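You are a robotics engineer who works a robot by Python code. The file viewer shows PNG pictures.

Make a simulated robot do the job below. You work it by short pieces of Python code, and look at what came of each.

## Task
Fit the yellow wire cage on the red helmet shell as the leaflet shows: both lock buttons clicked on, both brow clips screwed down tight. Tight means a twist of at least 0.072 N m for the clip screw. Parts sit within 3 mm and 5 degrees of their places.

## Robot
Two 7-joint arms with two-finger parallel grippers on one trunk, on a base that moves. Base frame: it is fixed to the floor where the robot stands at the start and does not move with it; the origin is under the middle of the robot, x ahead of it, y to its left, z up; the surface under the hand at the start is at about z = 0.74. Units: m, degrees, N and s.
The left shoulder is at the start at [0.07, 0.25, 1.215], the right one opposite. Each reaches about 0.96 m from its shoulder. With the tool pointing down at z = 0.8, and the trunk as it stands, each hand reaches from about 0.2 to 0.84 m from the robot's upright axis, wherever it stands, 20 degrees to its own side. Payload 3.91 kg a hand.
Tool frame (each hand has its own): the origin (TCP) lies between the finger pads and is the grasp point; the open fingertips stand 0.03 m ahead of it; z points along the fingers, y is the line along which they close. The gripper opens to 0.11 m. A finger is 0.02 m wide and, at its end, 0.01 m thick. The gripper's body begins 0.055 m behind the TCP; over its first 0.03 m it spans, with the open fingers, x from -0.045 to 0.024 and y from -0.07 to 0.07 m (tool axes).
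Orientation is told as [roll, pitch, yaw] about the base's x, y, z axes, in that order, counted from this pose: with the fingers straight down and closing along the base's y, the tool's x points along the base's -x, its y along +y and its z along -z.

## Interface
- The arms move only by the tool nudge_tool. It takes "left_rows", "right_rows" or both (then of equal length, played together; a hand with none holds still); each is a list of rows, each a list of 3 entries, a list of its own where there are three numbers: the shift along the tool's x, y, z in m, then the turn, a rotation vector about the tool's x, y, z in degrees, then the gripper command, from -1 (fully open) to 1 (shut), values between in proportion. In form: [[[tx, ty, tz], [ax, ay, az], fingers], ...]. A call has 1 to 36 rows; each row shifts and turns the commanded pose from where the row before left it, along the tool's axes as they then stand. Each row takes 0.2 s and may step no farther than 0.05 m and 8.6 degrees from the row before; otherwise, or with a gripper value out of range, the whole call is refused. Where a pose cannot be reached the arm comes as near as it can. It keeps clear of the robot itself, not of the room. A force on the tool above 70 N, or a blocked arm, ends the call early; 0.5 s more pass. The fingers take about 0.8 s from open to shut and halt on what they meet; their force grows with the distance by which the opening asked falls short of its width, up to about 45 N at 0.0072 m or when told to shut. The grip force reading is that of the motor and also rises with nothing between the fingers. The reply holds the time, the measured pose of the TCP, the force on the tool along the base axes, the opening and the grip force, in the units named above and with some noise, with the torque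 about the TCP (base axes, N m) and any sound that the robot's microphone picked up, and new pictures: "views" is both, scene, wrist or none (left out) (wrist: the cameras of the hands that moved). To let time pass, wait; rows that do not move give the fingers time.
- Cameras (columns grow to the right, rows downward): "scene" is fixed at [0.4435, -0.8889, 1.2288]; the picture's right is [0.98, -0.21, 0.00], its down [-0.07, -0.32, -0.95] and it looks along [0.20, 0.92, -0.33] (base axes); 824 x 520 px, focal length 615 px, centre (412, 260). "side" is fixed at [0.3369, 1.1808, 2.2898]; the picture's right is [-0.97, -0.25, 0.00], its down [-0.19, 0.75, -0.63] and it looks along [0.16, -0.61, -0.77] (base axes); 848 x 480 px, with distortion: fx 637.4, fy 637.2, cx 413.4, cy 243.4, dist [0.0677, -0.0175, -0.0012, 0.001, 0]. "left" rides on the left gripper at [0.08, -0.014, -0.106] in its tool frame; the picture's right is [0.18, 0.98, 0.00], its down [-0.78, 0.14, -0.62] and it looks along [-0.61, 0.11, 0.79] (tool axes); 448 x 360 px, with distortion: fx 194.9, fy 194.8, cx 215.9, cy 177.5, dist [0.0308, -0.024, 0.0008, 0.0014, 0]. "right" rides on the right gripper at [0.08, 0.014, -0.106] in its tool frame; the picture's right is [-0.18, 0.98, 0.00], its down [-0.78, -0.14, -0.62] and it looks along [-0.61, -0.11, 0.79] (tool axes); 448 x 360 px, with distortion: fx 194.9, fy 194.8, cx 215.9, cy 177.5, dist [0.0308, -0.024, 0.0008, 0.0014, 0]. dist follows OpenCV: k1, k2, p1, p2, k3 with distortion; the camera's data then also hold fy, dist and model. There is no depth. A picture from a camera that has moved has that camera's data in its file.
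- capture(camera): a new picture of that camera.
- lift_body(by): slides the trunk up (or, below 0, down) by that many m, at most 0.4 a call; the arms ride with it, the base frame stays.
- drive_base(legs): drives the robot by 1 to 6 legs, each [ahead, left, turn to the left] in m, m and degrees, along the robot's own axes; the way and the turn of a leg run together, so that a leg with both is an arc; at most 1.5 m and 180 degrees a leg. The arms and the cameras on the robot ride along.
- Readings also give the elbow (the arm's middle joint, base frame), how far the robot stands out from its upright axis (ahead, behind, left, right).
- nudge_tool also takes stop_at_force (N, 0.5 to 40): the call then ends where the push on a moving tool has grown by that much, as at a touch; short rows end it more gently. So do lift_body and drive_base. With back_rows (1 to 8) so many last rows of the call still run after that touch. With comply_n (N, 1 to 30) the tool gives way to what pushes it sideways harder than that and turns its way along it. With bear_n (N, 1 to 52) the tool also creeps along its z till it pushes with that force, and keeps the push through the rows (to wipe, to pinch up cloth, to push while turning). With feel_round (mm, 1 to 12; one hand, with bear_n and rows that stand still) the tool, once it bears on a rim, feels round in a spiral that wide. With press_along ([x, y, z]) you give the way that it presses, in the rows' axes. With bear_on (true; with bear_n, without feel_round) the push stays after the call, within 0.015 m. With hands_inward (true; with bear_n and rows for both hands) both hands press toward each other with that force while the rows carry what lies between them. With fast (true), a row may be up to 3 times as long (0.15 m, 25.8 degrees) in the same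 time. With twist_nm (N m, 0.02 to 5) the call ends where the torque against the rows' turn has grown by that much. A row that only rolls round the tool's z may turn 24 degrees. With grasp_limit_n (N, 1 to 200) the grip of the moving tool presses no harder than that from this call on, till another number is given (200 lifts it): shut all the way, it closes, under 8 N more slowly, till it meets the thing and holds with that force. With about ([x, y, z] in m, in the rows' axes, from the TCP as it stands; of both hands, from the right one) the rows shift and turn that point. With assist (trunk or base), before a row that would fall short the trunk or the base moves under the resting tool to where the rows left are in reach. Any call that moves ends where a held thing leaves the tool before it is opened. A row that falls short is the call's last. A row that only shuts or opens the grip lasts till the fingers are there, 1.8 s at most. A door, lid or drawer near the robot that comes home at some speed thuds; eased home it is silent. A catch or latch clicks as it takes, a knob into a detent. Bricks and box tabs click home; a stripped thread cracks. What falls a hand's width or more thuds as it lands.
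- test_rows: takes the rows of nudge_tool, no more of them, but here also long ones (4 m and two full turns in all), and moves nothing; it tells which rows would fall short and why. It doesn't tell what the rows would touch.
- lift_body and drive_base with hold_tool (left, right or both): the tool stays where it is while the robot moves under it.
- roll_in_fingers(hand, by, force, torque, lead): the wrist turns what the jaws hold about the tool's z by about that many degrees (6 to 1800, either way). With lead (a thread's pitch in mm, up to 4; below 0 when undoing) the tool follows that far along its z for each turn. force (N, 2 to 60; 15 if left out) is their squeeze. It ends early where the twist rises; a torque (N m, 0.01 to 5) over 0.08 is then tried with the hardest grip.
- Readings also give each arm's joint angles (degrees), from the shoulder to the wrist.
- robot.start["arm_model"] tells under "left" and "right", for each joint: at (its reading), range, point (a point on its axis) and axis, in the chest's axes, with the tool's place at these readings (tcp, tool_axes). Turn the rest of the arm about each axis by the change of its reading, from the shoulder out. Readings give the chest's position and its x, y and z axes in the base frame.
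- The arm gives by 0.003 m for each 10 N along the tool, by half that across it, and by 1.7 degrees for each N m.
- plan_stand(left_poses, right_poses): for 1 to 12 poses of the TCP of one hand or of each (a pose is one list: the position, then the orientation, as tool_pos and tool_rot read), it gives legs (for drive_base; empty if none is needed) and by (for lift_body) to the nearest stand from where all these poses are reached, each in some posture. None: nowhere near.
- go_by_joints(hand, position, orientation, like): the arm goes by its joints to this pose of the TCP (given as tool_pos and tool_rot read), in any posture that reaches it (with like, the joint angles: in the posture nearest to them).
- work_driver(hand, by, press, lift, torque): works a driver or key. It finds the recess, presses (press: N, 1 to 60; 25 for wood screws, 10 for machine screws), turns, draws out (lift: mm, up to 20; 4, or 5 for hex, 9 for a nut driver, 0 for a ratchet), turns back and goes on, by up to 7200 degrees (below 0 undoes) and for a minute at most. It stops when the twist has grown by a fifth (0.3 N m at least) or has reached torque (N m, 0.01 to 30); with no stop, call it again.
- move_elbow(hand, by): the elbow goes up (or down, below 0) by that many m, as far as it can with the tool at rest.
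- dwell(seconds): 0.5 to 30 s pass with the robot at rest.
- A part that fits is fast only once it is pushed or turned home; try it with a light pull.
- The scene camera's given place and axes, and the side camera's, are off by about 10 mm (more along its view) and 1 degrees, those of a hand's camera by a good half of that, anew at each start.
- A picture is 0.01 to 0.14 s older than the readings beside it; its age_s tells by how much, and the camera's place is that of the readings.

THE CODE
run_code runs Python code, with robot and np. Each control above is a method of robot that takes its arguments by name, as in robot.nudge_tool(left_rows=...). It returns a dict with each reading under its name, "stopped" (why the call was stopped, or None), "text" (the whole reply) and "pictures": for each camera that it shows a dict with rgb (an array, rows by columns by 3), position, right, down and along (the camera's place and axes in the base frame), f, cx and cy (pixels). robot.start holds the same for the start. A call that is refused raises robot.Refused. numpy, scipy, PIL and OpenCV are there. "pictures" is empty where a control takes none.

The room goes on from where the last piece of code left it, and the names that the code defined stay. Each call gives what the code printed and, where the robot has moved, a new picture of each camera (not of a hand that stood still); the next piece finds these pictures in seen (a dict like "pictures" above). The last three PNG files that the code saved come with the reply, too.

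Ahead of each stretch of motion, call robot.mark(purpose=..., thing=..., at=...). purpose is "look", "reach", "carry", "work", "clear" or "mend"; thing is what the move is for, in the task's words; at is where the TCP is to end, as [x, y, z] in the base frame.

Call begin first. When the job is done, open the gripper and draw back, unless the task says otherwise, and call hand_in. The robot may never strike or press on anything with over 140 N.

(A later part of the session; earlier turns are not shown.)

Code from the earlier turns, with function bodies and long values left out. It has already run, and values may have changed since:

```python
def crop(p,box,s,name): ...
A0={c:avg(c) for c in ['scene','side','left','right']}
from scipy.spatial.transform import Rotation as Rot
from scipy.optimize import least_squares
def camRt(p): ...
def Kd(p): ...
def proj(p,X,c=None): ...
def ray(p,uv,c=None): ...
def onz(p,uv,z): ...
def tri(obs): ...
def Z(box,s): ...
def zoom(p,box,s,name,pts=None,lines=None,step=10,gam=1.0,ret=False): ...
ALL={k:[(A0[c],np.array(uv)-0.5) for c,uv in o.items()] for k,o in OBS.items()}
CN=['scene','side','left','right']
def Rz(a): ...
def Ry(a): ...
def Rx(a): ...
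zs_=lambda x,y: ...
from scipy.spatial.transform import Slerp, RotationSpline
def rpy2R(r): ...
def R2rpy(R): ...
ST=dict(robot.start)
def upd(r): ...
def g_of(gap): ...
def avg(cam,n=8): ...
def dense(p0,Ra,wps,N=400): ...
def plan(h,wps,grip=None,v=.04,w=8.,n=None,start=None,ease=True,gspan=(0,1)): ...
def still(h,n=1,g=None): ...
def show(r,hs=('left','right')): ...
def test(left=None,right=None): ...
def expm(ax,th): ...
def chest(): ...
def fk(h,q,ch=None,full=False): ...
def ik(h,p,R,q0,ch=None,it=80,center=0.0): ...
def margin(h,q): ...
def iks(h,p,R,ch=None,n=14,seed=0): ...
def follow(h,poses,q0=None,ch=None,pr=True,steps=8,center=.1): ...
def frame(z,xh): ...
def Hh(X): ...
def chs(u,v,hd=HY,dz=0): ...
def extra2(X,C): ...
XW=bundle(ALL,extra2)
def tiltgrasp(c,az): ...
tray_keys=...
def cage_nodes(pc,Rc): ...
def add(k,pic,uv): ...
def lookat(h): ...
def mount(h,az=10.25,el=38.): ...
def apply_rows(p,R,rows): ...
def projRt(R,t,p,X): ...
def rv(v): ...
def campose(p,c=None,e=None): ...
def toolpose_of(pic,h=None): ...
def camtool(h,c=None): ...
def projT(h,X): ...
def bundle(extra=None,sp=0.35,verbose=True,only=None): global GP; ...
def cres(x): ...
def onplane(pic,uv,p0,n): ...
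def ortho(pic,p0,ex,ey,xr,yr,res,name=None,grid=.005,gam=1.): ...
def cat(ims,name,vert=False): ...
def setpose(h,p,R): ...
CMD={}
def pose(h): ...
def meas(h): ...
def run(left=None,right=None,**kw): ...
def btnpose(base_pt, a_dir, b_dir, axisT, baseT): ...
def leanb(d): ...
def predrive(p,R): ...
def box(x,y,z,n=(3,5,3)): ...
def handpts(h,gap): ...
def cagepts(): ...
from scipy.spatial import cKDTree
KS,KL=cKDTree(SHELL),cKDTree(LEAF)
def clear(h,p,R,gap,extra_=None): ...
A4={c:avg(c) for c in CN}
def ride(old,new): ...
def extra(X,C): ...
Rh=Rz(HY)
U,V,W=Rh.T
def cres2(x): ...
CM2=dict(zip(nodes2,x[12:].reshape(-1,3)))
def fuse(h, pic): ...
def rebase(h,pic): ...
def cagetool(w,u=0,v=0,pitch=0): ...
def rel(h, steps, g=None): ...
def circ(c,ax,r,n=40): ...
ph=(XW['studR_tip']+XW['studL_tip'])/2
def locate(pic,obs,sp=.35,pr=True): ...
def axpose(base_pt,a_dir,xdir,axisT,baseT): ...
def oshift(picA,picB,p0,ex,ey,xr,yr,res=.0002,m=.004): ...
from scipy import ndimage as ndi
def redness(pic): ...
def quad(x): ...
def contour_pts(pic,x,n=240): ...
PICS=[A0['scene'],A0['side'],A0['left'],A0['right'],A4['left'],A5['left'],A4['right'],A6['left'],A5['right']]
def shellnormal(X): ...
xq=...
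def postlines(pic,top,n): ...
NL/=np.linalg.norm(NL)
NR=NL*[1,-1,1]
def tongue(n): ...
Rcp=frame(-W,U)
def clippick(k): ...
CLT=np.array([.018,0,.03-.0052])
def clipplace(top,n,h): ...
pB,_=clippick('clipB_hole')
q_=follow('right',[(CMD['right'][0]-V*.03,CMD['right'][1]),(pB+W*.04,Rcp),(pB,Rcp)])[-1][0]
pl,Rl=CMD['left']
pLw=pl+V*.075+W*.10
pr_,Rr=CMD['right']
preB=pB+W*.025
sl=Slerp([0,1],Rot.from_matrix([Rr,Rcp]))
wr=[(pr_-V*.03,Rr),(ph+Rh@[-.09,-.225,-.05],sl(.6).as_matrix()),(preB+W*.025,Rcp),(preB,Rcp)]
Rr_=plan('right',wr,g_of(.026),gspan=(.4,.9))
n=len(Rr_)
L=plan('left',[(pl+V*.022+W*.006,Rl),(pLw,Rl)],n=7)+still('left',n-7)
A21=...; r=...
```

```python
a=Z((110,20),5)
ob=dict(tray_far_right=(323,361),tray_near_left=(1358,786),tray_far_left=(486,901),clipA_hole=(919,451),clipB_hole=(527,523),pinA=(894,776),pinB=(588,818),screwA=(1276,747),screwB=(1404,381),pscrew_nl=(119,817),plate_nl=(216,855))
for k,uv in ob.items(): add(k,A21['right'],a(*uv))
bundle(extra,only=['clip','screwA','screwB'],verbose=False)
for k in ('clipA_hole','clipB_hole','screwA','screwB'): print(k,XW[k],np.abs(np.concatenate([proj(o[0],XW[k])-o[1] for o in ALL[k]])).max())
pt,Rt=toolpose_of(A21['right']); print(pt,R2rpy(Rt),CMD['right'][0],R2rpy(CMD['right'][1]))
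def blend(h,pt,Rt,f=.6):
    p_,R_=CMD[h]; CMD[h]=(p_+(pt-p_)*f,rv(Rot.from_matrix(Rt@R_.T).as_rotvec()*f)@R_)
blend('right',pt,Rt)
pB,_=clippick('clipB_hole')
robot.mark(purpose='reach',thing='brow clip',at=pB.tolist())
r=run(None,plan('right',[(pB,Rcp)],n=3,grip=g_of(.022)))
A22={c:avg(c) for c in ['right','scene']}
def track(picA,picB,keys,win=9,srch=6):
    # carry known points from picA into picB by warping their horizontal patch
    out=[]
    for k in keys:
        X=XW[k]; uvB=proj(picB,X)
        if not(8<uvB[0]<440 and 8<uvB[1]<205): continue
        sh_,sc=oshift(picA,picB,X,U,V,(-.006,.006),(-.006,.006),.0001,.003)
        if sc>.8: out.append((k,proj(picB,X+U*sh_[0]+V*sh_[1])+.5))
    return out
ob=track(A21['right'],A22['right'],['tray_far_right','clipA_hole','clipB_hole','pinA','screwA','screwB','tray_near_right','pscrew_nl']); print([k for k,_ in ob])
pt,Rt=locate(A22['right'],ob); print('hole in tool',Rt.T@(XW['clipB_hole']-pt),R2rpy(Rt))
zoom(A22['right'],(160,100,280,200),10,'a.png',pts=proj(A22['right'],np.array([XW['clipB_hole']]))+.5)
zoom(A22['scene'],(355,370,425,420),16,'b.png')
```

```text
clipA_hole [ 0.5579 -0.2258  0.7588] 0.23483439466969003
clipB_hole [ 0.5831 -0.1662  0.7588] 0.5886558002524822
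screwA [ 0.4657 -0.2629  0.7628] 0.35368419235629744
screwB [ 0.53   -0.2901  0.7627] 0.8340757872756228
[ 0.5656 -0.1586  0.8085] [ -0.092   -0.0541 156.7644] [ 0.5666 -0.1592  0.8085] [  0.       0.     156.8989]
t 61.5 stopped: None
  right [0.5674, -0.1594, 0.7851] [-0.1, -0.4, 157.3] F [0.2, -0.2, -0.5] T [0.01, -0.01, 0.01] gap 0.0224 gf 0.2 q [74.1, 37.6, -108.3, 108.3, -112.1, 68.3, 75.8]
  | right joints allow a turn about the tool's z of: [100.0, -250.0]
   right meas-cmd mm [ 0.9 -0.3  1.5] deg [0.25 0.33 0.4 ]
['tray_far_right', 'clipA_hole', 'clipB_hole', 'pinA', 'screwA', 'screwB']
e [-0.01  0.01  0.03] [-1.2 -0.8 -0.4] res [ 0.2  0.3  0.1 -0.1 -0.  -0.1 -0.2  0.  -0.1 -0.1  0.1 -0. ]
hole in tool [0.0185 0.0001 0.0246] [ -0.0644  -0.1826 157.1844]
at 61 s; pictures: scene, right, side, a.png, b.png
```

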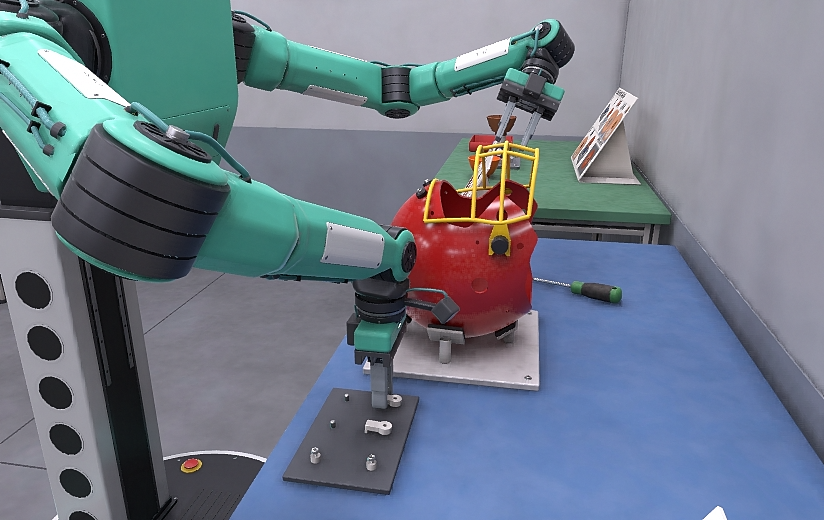

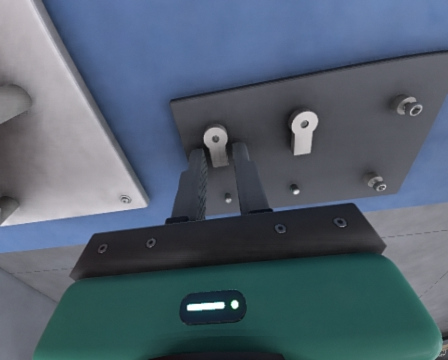

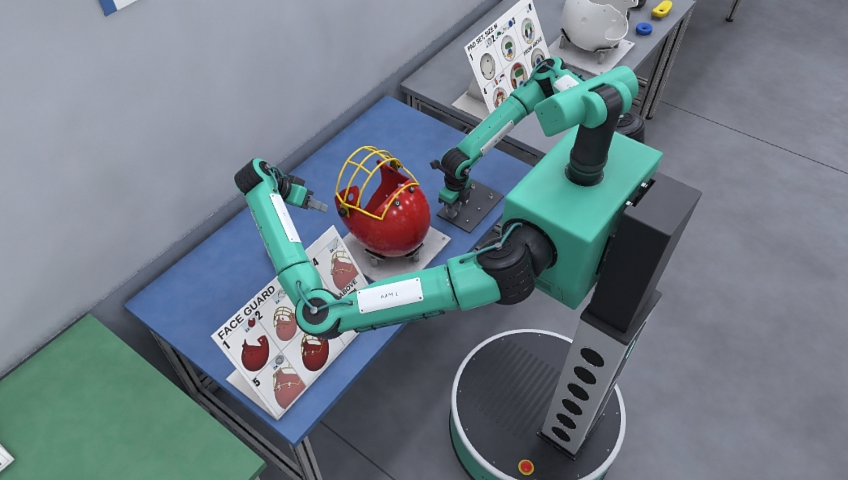

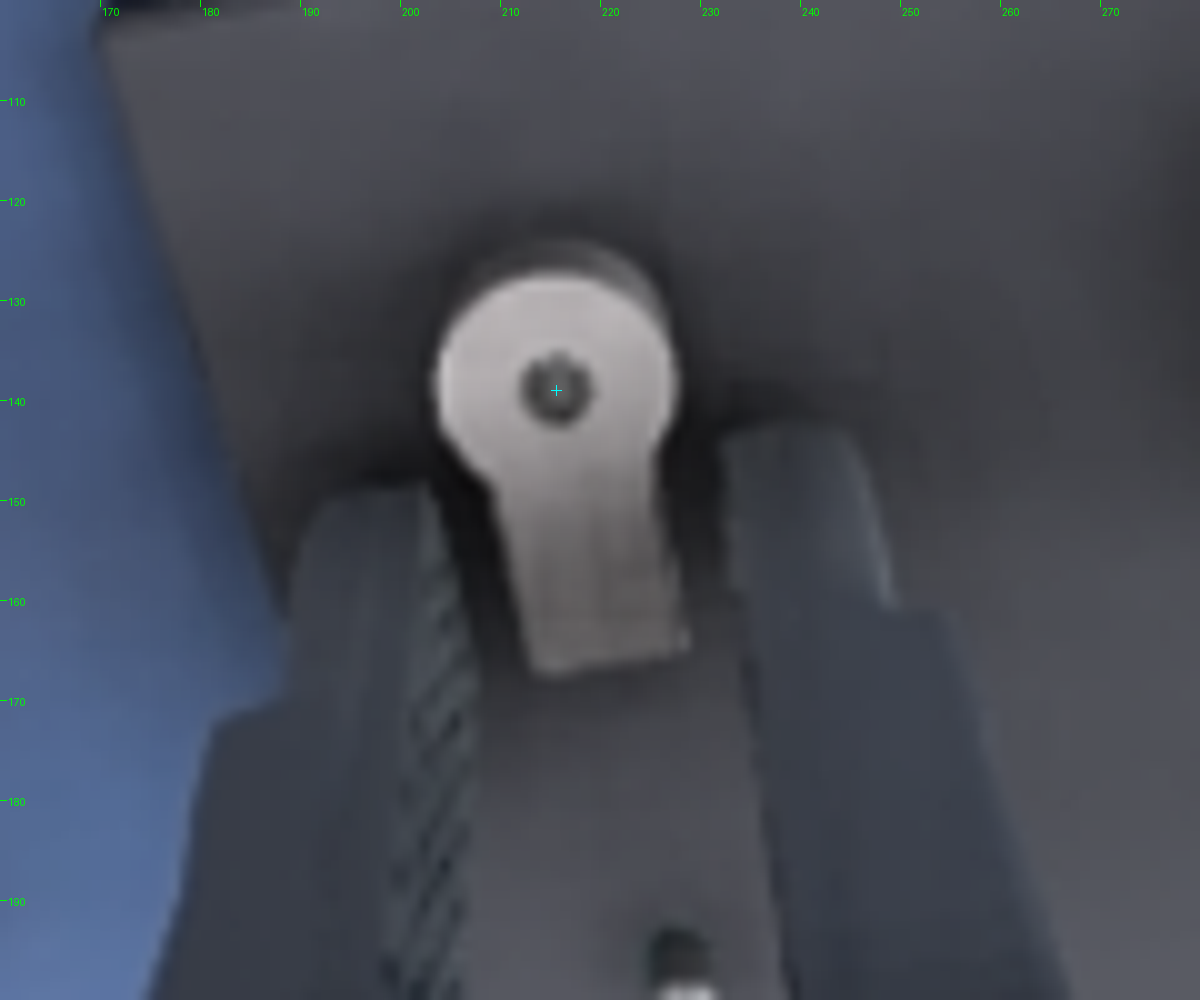

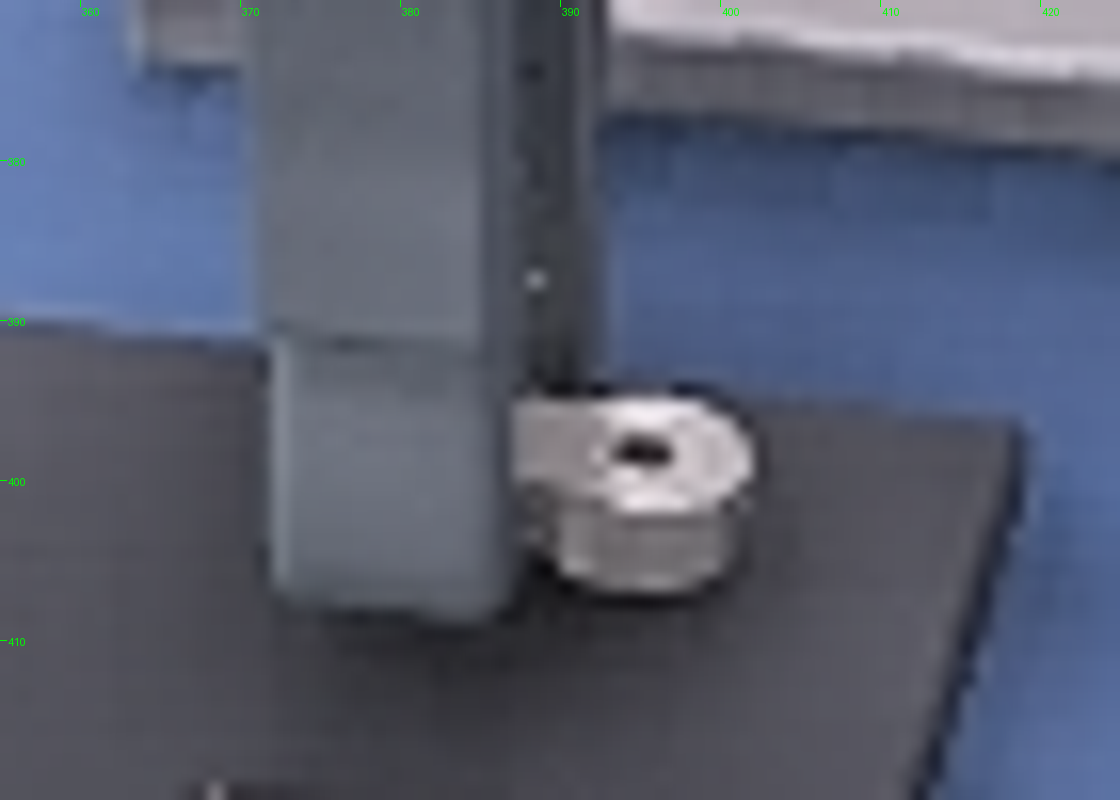

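```python
blend('right',pt,Rt,.8)
r=run(None,still('right',1,g_of(.016))+still('right',2,1.))
A23={c:avg(c) for c in ['right']}
pt,Rt=CMD['right']
p_,R_=clipplace(XW['postL'],NL,.020); p_=p_-R_[:,0]*.014
mid=(ph+Rh@[-.20,-.15,.09],Rz(85)@Rcp)
wr=[(pt+W*.025,Rt),(ph+Rh@[-.165,-.215,-.04],Rz(25)@Rcp),mid,(p_+Rh@NL*.025,R_),(p_,R_)]
Rr_=plan('right',wr,w=8.3); print(len(Rr_))
CG_=ph+(cagepts()-[0,0,.0195])@Rh.T; KC=cKDTree(CG_)
def checkpath(rows,gap,h='right'):
    o=[]
    for i in range(1,len(rows)+1):
        PR=clear(h,*apply_rows(*CMD[h],rows[:i]),gap); o.append([KS.query(PR)[0].min(),KC.query(PR)[0].min(),PR[:,2].min()])
    print(np.round(np.array(o).T,3))
checkpath(Rr_,.0125)
r=robot.test_rows(right_rows=Rr_); print(r['text'])
zoom(A23['right'],(160,100,280,200),10,'a.png')
```

```text
t 62.3 stopped: None
  right [0.5661, -0.161, 0.7858] [-0.1, 0.1, 157.3] F [0.7, 0.1, 0.0] T [-0.02, 0.02, 0.02] gap 0.012 gf 44.9 q [74.1, 37.8, -108.3, 108.6, -112.6, 68.2, 76.1]
  | right joints allow a turn about the tool's z of: [100.0, -250.0]
   right meas-cmd mm [-0.1 -2.   2.4] deg [-0.05 -0.25  0.17]
26
[[0.044 0.045 0.05  0.064 0.066 0.072 0.085 0.098 0.103 0.101 0.099 0.096 0.091 0.084 0.076 0.068 0.06  0.054 0.05  0.047 0.047 0.049 0.05  0.05  0.042 0.025]
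 [0.101 0.084 0.075 0.076 0.072 0.075 0.082 0.087 0.097 0.105 0.101 0.099 0.096 0.093 0.089 0.082 0.073 0.065 0.058 0.053 0.051 0.051 0.053 0.052 0.044 0.026]
 [0.771 0.802 0.839 0.876 0.902 0.923 0.945 0.967 0.986 1.003 1.015 1.021 1.025 1.029 1.033 1.036 1.039 1.042 1.044 1.046 1.047 1.048 1.049 1.049 1.043 1.028]]
every row is in reach
at 62 s; pictures: scene, right, side, a.png
```

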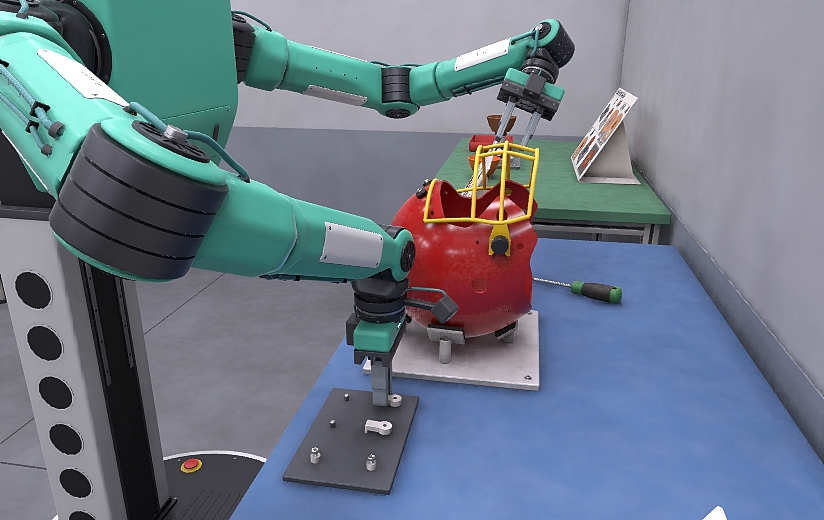

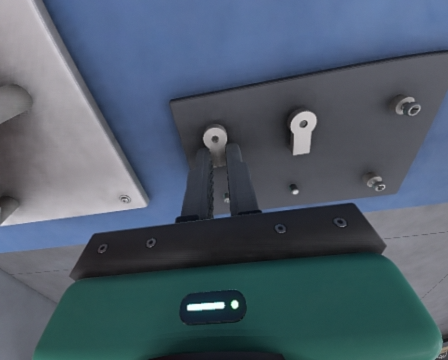

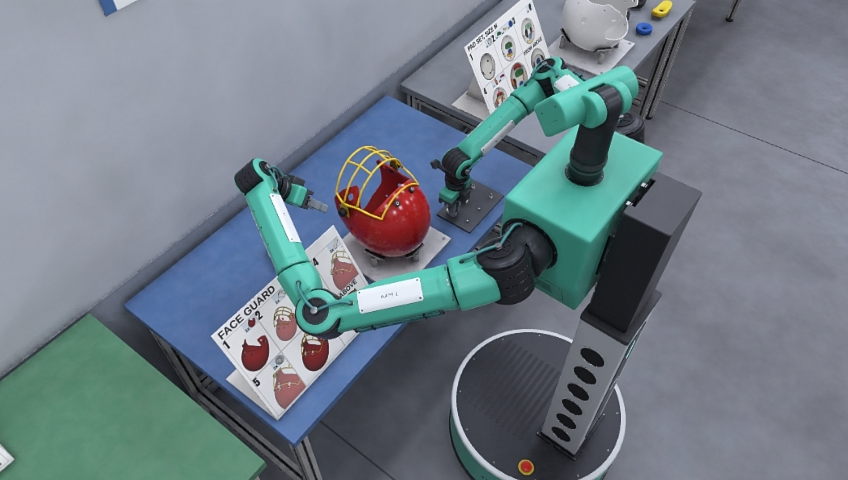

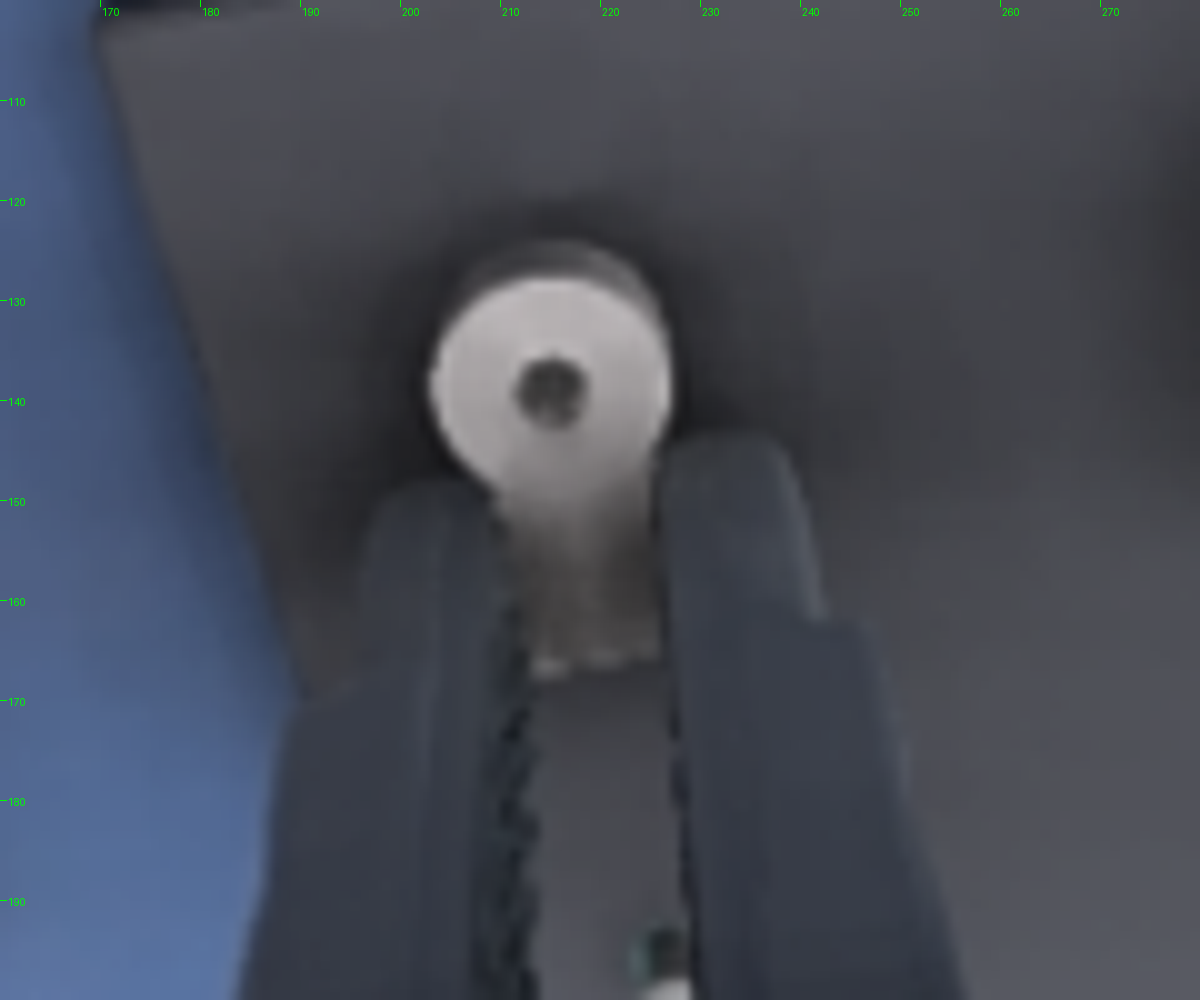

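```python
robot.mark(purpose='carry',thing='left brow clip',at=p_.tolist())
r=run(None,Rr_)
A24={c:avg(c) for c in CN}
zoom(A24['right'],(130,70,330,220),7,'a.png',pts=proj(A24['right'],np.array([XW['postL'],XW['postR'],XW['holeL2']]))+.5,lines=postlines(A24['right'],XW['postL'],Rh@NL)+postlines(A24['right'],XW['postR'],Rh@NR),gam=.7)
zoom(A24['scene'],(395,140,465,210),14,'b.png')
zoom(A24['left'],(110,105,180,175),14,'c.png')
```

```text
t 68.5 stopped: None
  right [0.6942, 0.0825, 1.0641] [-24.0, -27.9, -11.6] F [-0.3, 0.3, -0.5] T [-0.03, 0.03, 0.02] gap 0.012 gf 45.6 q [110.1, -9.1, -106.2, 97.0, -98.1, 94.4, -82.6]
  | right joints allow a turn about the tool's z of: [260.0, -90.0]
   right meas-cmd mm [ 0.5 -0.6  0.5] deg [-0.13 -0.18 -0.19]
at 69 s; pictures: scene, right, side, a.png, b.png, c.png
```

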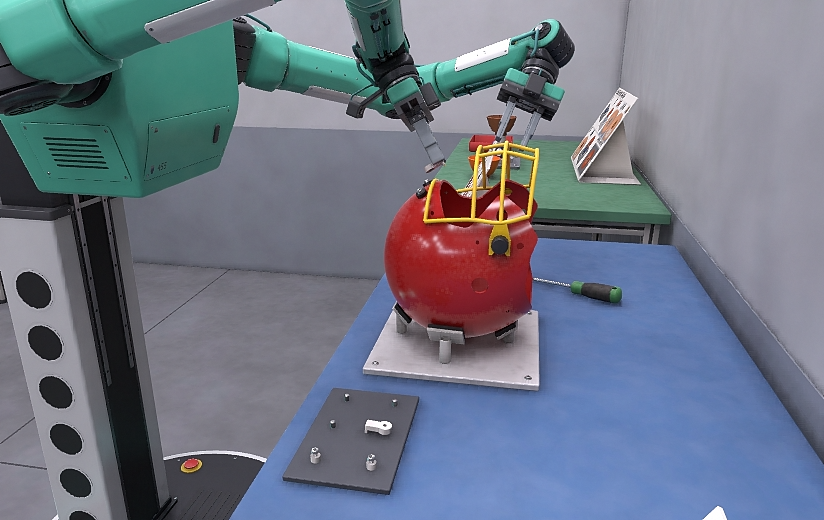

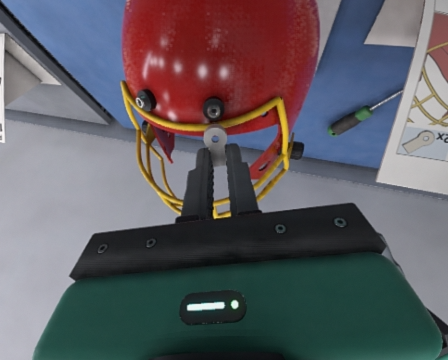

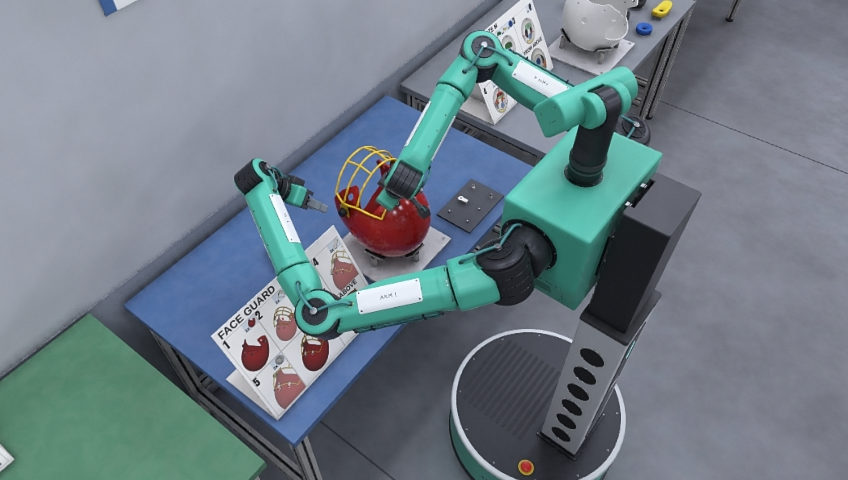

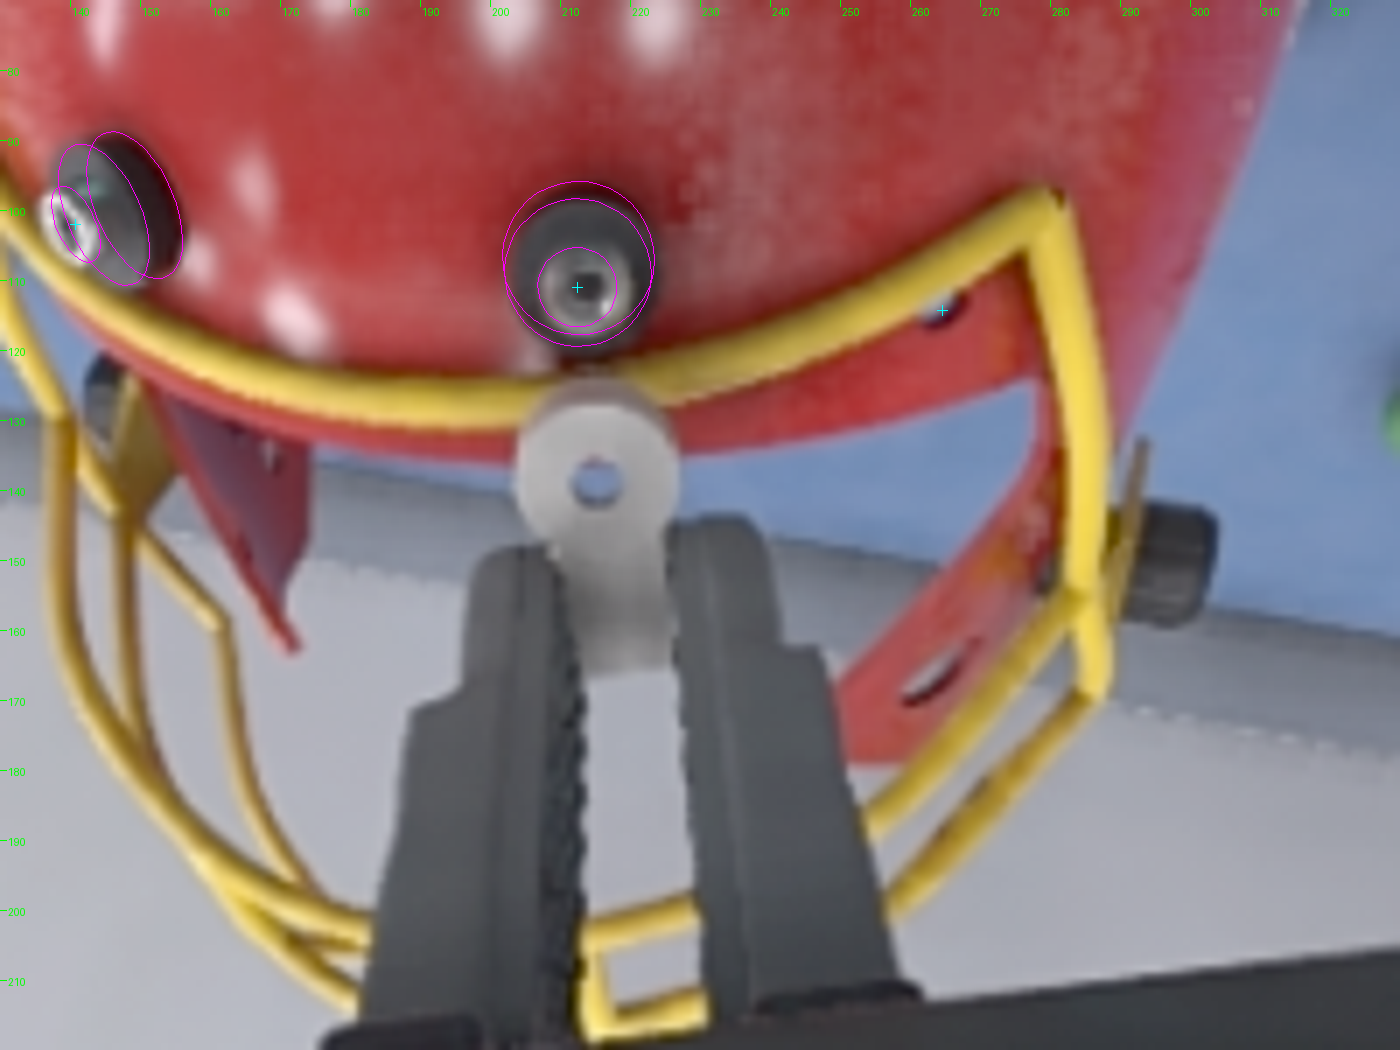

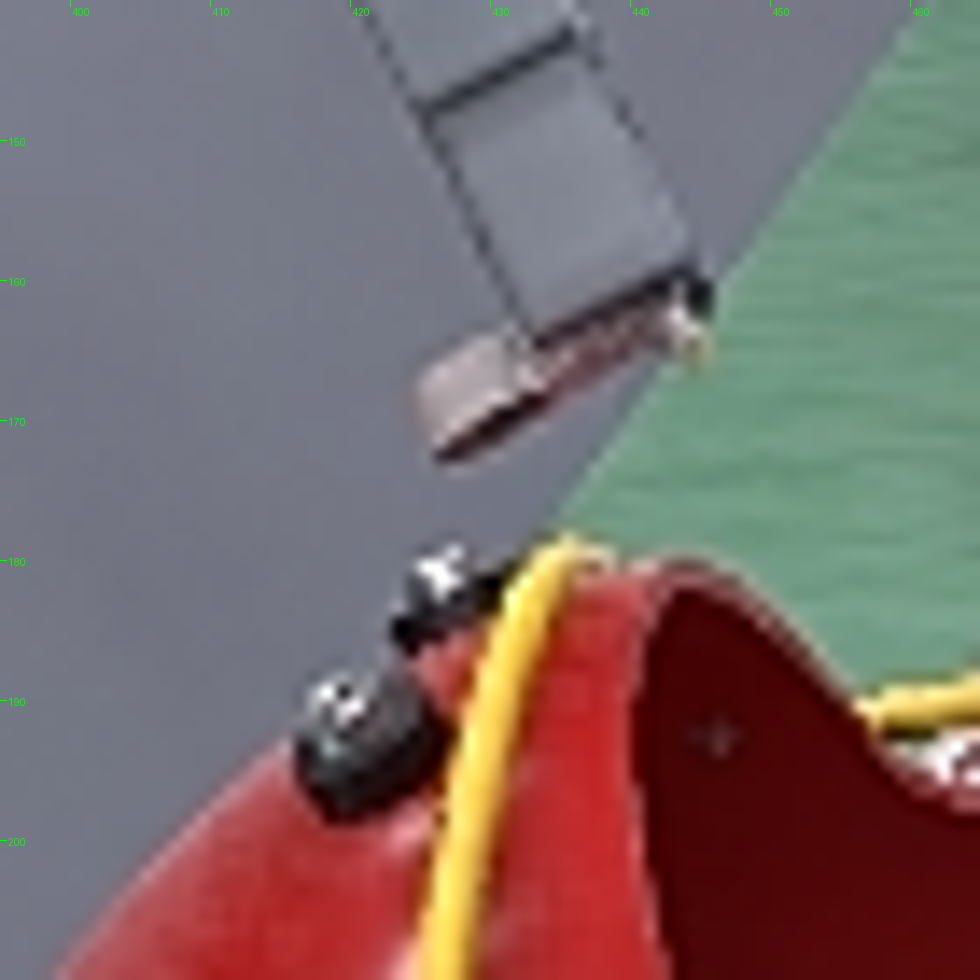

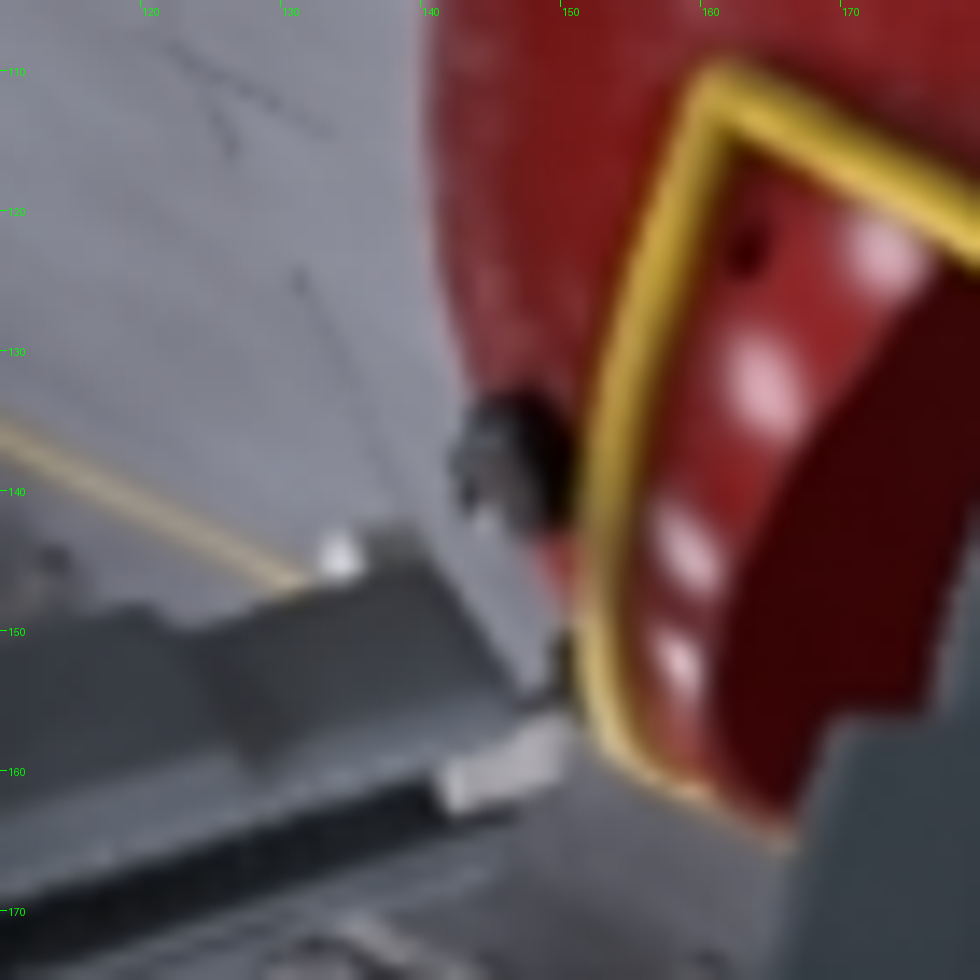

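```python
pt,Rt=toolpose_of(A24['right']); Xp=Rt.T@(XW['postL']-pt); print('post in tool (prior)',Xp)
def orthoT(pic,z,xr,yr,res=.00007,gam=.7):
    p_,R_=toolpose_of(pic); return ortho(pic,p_+R_[:,2]*z,R_[:,1],R_[:,0],yr,xr,res,gam=gam)
cat([orthoT(A24['right'],Xp[2],(0,.05),(-.022,.022)),orthoT(A24['right'],.0246,(-.01,.04),(-.022,.022))],'a.png')
CLT=np.array([.0184,-.0002,.0246])
def cliplines(pic,p_,R_,C=None):
    C=CLT if C is None else C
    L=[circ(C+[0,0,dz],[0,0,1.],.009) for dz in (0,.008)]+[C+np.array([[-.0065,y,0],[-.025,y,0],[-.025,y,.012],[-.023,y,.012],[-.023,y,.007],[-.0065,y,.007]]) for y in (-.00625,.00625)]
    return [proj(pic,p_+l@R_.T)+.5 for l in L]
cat([zoom(A24['scene'],(410,150,455,200),18,None,lines=cliplines(A24['scene'],pt,Rt)+postlines(A24['scene'],XW['postL'],Rh@NL),gam=.7),zoom(A0['scene'],(410,150,455,200),18,None,lines=postlines(A24['scene'],XW['postL'],Rh@NL),gam=.7)],'b.png')
```

```text
post in tool (prior) [0.0323 0.0001 0.0457]
at 69 s; pictures: a.png, b.png
```

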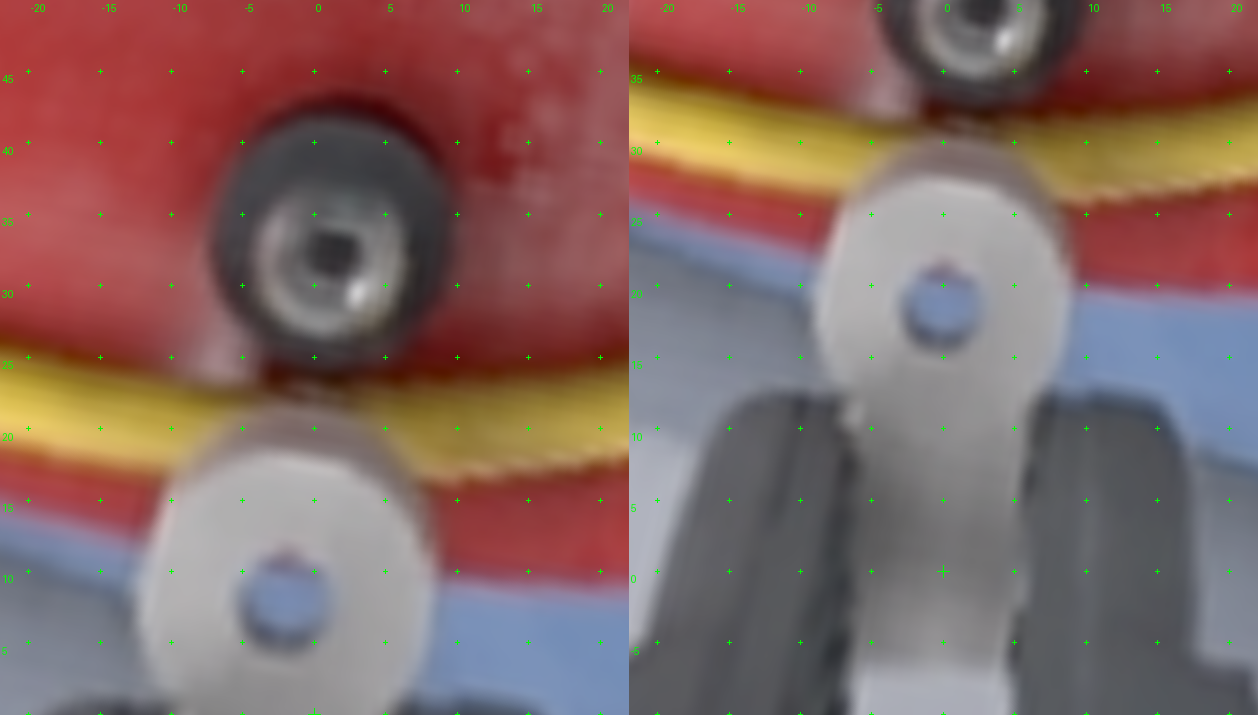

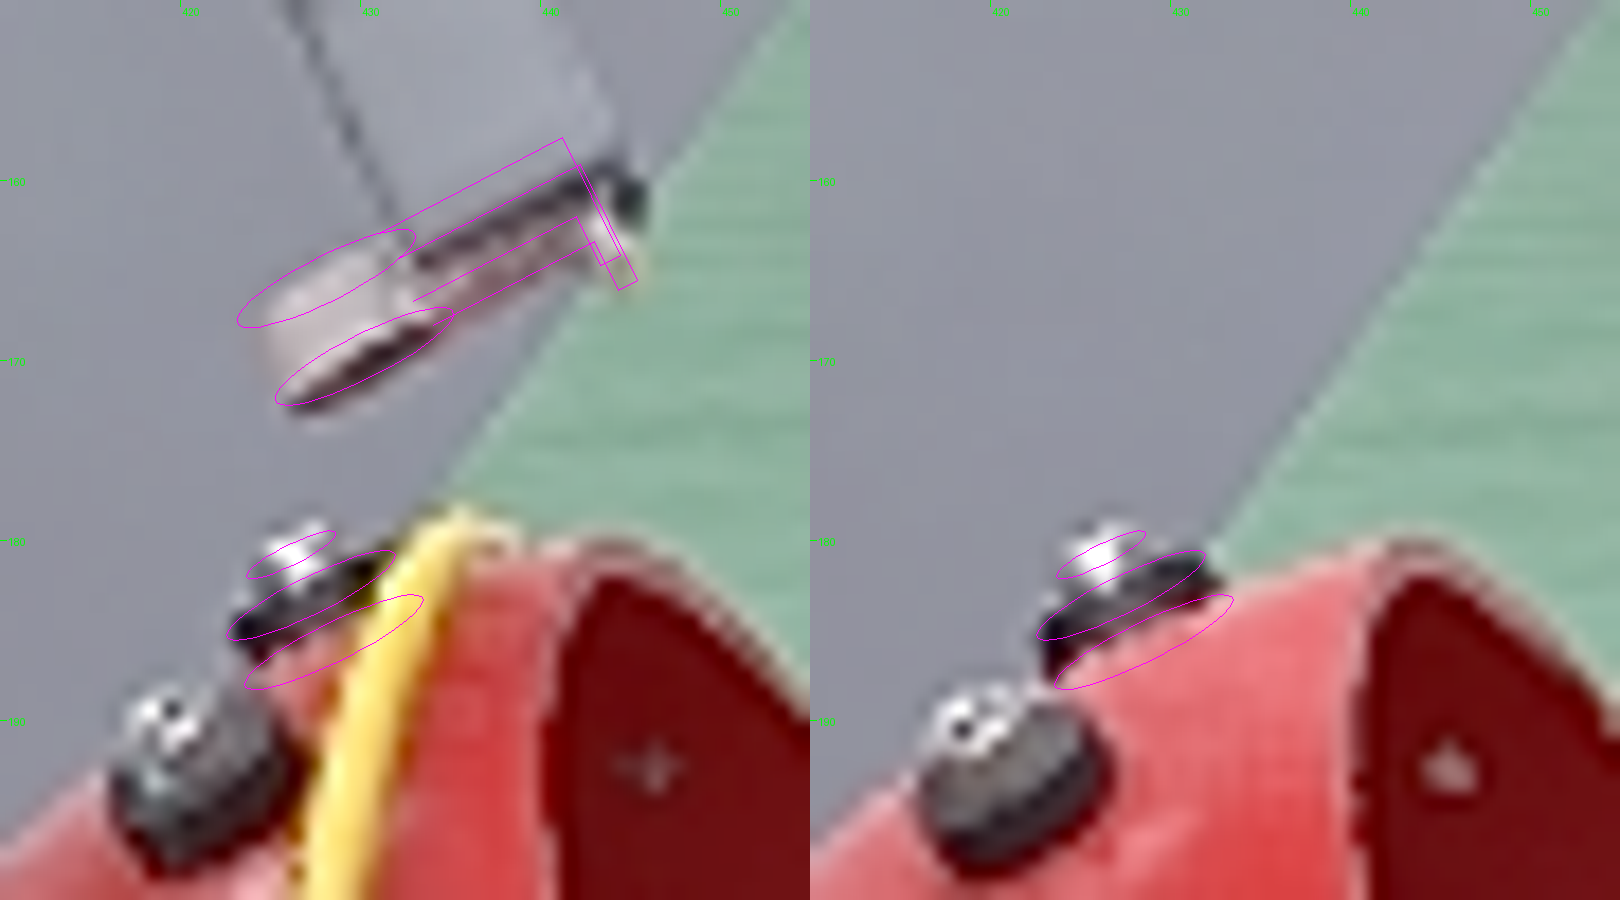

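```python
CLT=np.array([.0186,-.0001,.0246])
postL_w=pt+Rt@np.array([.0316,.0011,.0453])   # in picture A24's frame
nW=-Rt[:,2]
rows=[[[.005,.0005,.002],[0,0,0],1.],[[.006,.0007,.005],[0,0,0],1.],[[.002,0,.0034],[0,0,0],1.]]
r=run(None,rows)
A25={c:avg(c) for c in ['right','scene']}
pt2,Rt2=toolpose_of(A25['right'])
nRw=Rh@NR; FR=frame(nRw,U)
def trackpatch(picA,picB,X,n,half=.008):
    F=frame(n,U); sh_,sc=oshift(picA,picB,X,F[:,0],F[:,1],(-half,half),(-half,half),.0001,.003); return (X,proj(picB,X+F[:,0]*sh_[0]+F[:,1]*sh_[1])+.5),sc,sh_
cornerL=ph+Rh@Ry(-1.8)@(CM2['corner']-[0,0,.0195])
feat=[(XW['postR']-nRw*.004,nRw,.01),(cornerL,Rh@[-.3,.8,.5],.008),(ph+V*.12,W-U*.5,.014),(ph+Rh@Ry(-1.8)@(CM2['T1']-[0,0,.0195]),W-U,.008),(ph+Rh@Ry(-1.8)@(CM2['T1']*[1,-1,1]-[0,0,.0195]),W-U,.01)]
ob=[]
for X,n,hf in feat:
    o_,sc,sh_=trackpatch(A24['right'],A25['right'],X,n,hf); print(sc,sh_)
    if sc>.85: ob.append(o_)
pt2,Rt2=locate(A25['right'],ob); print('post - eye, tool frame',Rt2.T@(postL_w-pt2)-CLT)
cat([orthoT(A25['right'],.035,(0,.04),(-.022,.022)),zoom(A25['scene'],(410,160,455,200),16,None,gam=.7)],'a.png')
```

```text
t 69.5 stopped: None
  right [0.6874, 0.0797, 1.0504] [-24.1, -27.9, -11.4] F [-0.4, -0.2, 1.3] T [0.01, 0.04, -0.01] gap 0.012 gf 45.4 q [109.2, -9.0, -107.2, 98.5, -99.0, 93.9, -80.8]
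  | right joints allow a turn about the tool's z of: [260.0, -90.0]
   right meas-cmd mm [ 1.1 -1.7  1.7] deg [-0.22 -0.16 -0.03]
0.95227283 [0.0001 0.0022]
0.970772 [0.0014 0.0009]
0.90879846 [-0.0005  0.0009]
0.9435697 [-0.0011  0.0008]
0.8611331 [-0.0001  0.0018]
e [ 0.01 -0.09 -0.07] [-1.3 -0.3  0.3] res [-0.  -0.5  0.1 -0.2 -0.1  0.2 -0.1  0.8  0.1  0.2]
post - eye, tool frame [0.0003 0.0003 0.0105]
at 70 s; pictures: scene, right, side, a.png
```

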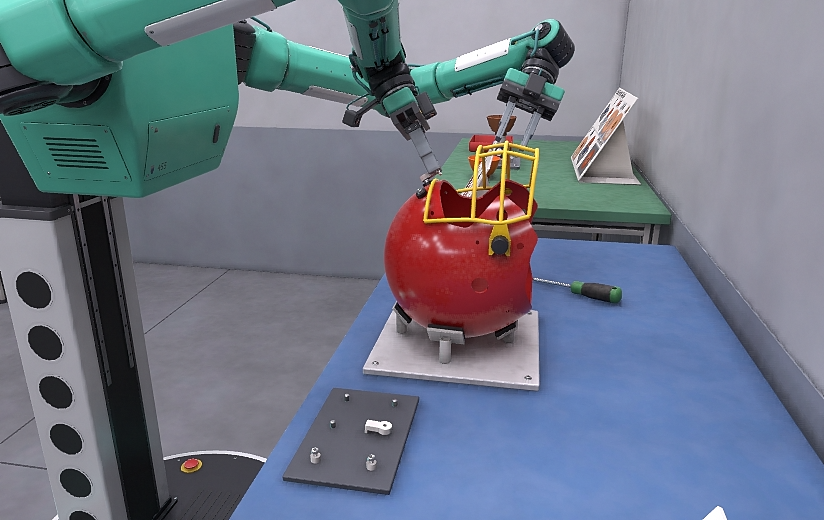

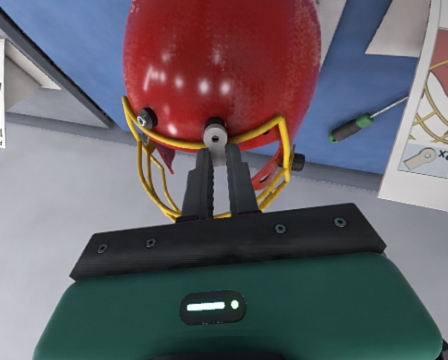

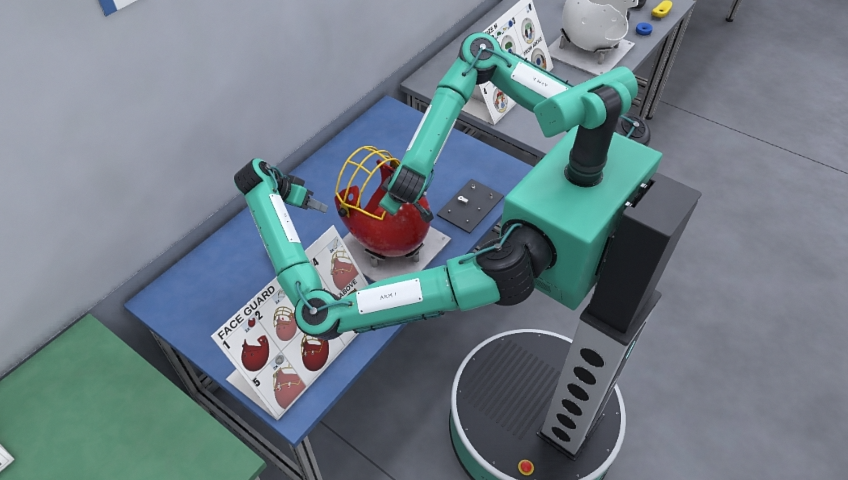

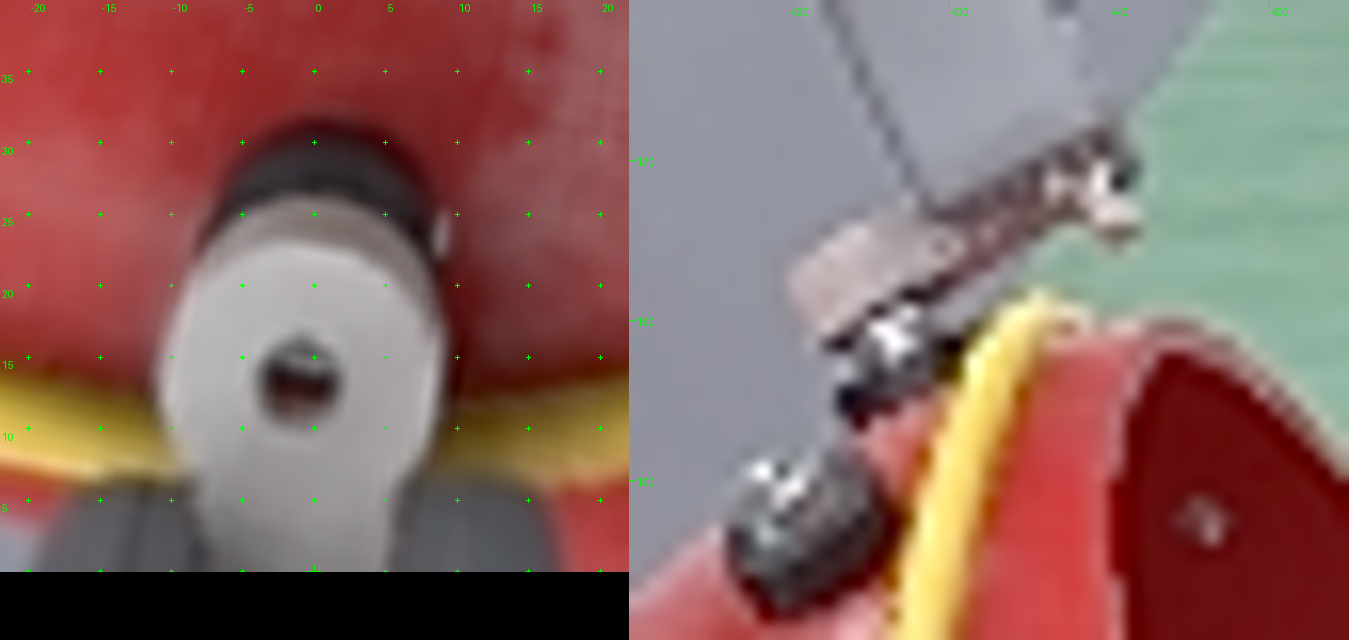

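```python
rows=[[[.0003,.0003,.001],[0,0,0],1.]]+[[[0,0,.0012],[0,0,0],1.]]*9
robot.mark(purpose='work',thing='left brow clip',at=(pt2+Rt2[:,2]*.0078).tolist())
r=run(None,rows,stop_at_force=6)
def Ftool(h='right'): R_=meas(h)[1]; return R_.T@np.array(ST[h+'_force']),R_.T@np.array(ST[h+'_ft_torque'])
print(Ftool())
A26={c:avg(c) for c in ['right','scene','left']}
def relocate(picA,picB,feat):
    ob=[]
    for X,n,hf in feat:
        o_,sc,sh_=trackpatch(picA,picB,X,n,hf)
        if sc>.85: ob.append(o_)
    print(len(ob),'features'); return locate(picB,ob)
pt3,Rt3=relocate(A25['right'],A26['right'],feat); print('post - eye, tool frame',Rt3.T@(postL_w-pt3)-CLT)
cat([orthoT(A26['right'],.0246,(0,.04),(-.022,.022)),zoom(A26['scene'],(410,160,455,200),16,None,gam=.7)],'a.png')
zoom(A26['left'],(125,120,175,170),16,'c.png',gam=.7)
```

```text
t 71.6 stopped: stopped in row 8 (right hand): the force on the tool changed by as much as was asked; the commanded pose now lies on the row's line, as far along as the tool got
  right [0.6886, 0.078, 1.0446] [-24.0, -27.8, -11.6] F [0.0, 1.5, 1.2] T [0.03, -0.02, -0.01] gap 0.012 gf 44.9 q [108.8, -8.9, -107.7, 98.5, -99.4, 93.5, -80.8]
  | right joints allow a turn about the tool's z of: [260.0, -90.0]
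  | stopped in row 8 (right hand): the force on the tool changed by as much as was asked; the commanded pose now lies on the row's line, as far along as the tool got
   right meas-cmd mm [-1.5  2.   5.7] deg [-0.11 -0.08 -0.19]
   (cmd reset)
(array([-0.2929,  0.8534, -1.6959]), array([-0.0249, -0.0025,  0.0278]))
5 features
e [ 0.04 -0.05 -0.05] [-1.4 -0.1 -0.2] res [-0.  -0.4 -0.1 -0.1 -0.1  0.4  0.1  0.2  0.  -0. ]
post - eye, tool frame [-0.0006 -0.      0.0055]
at 72 s; pictures: scene, right, side, a.png, c.png
```

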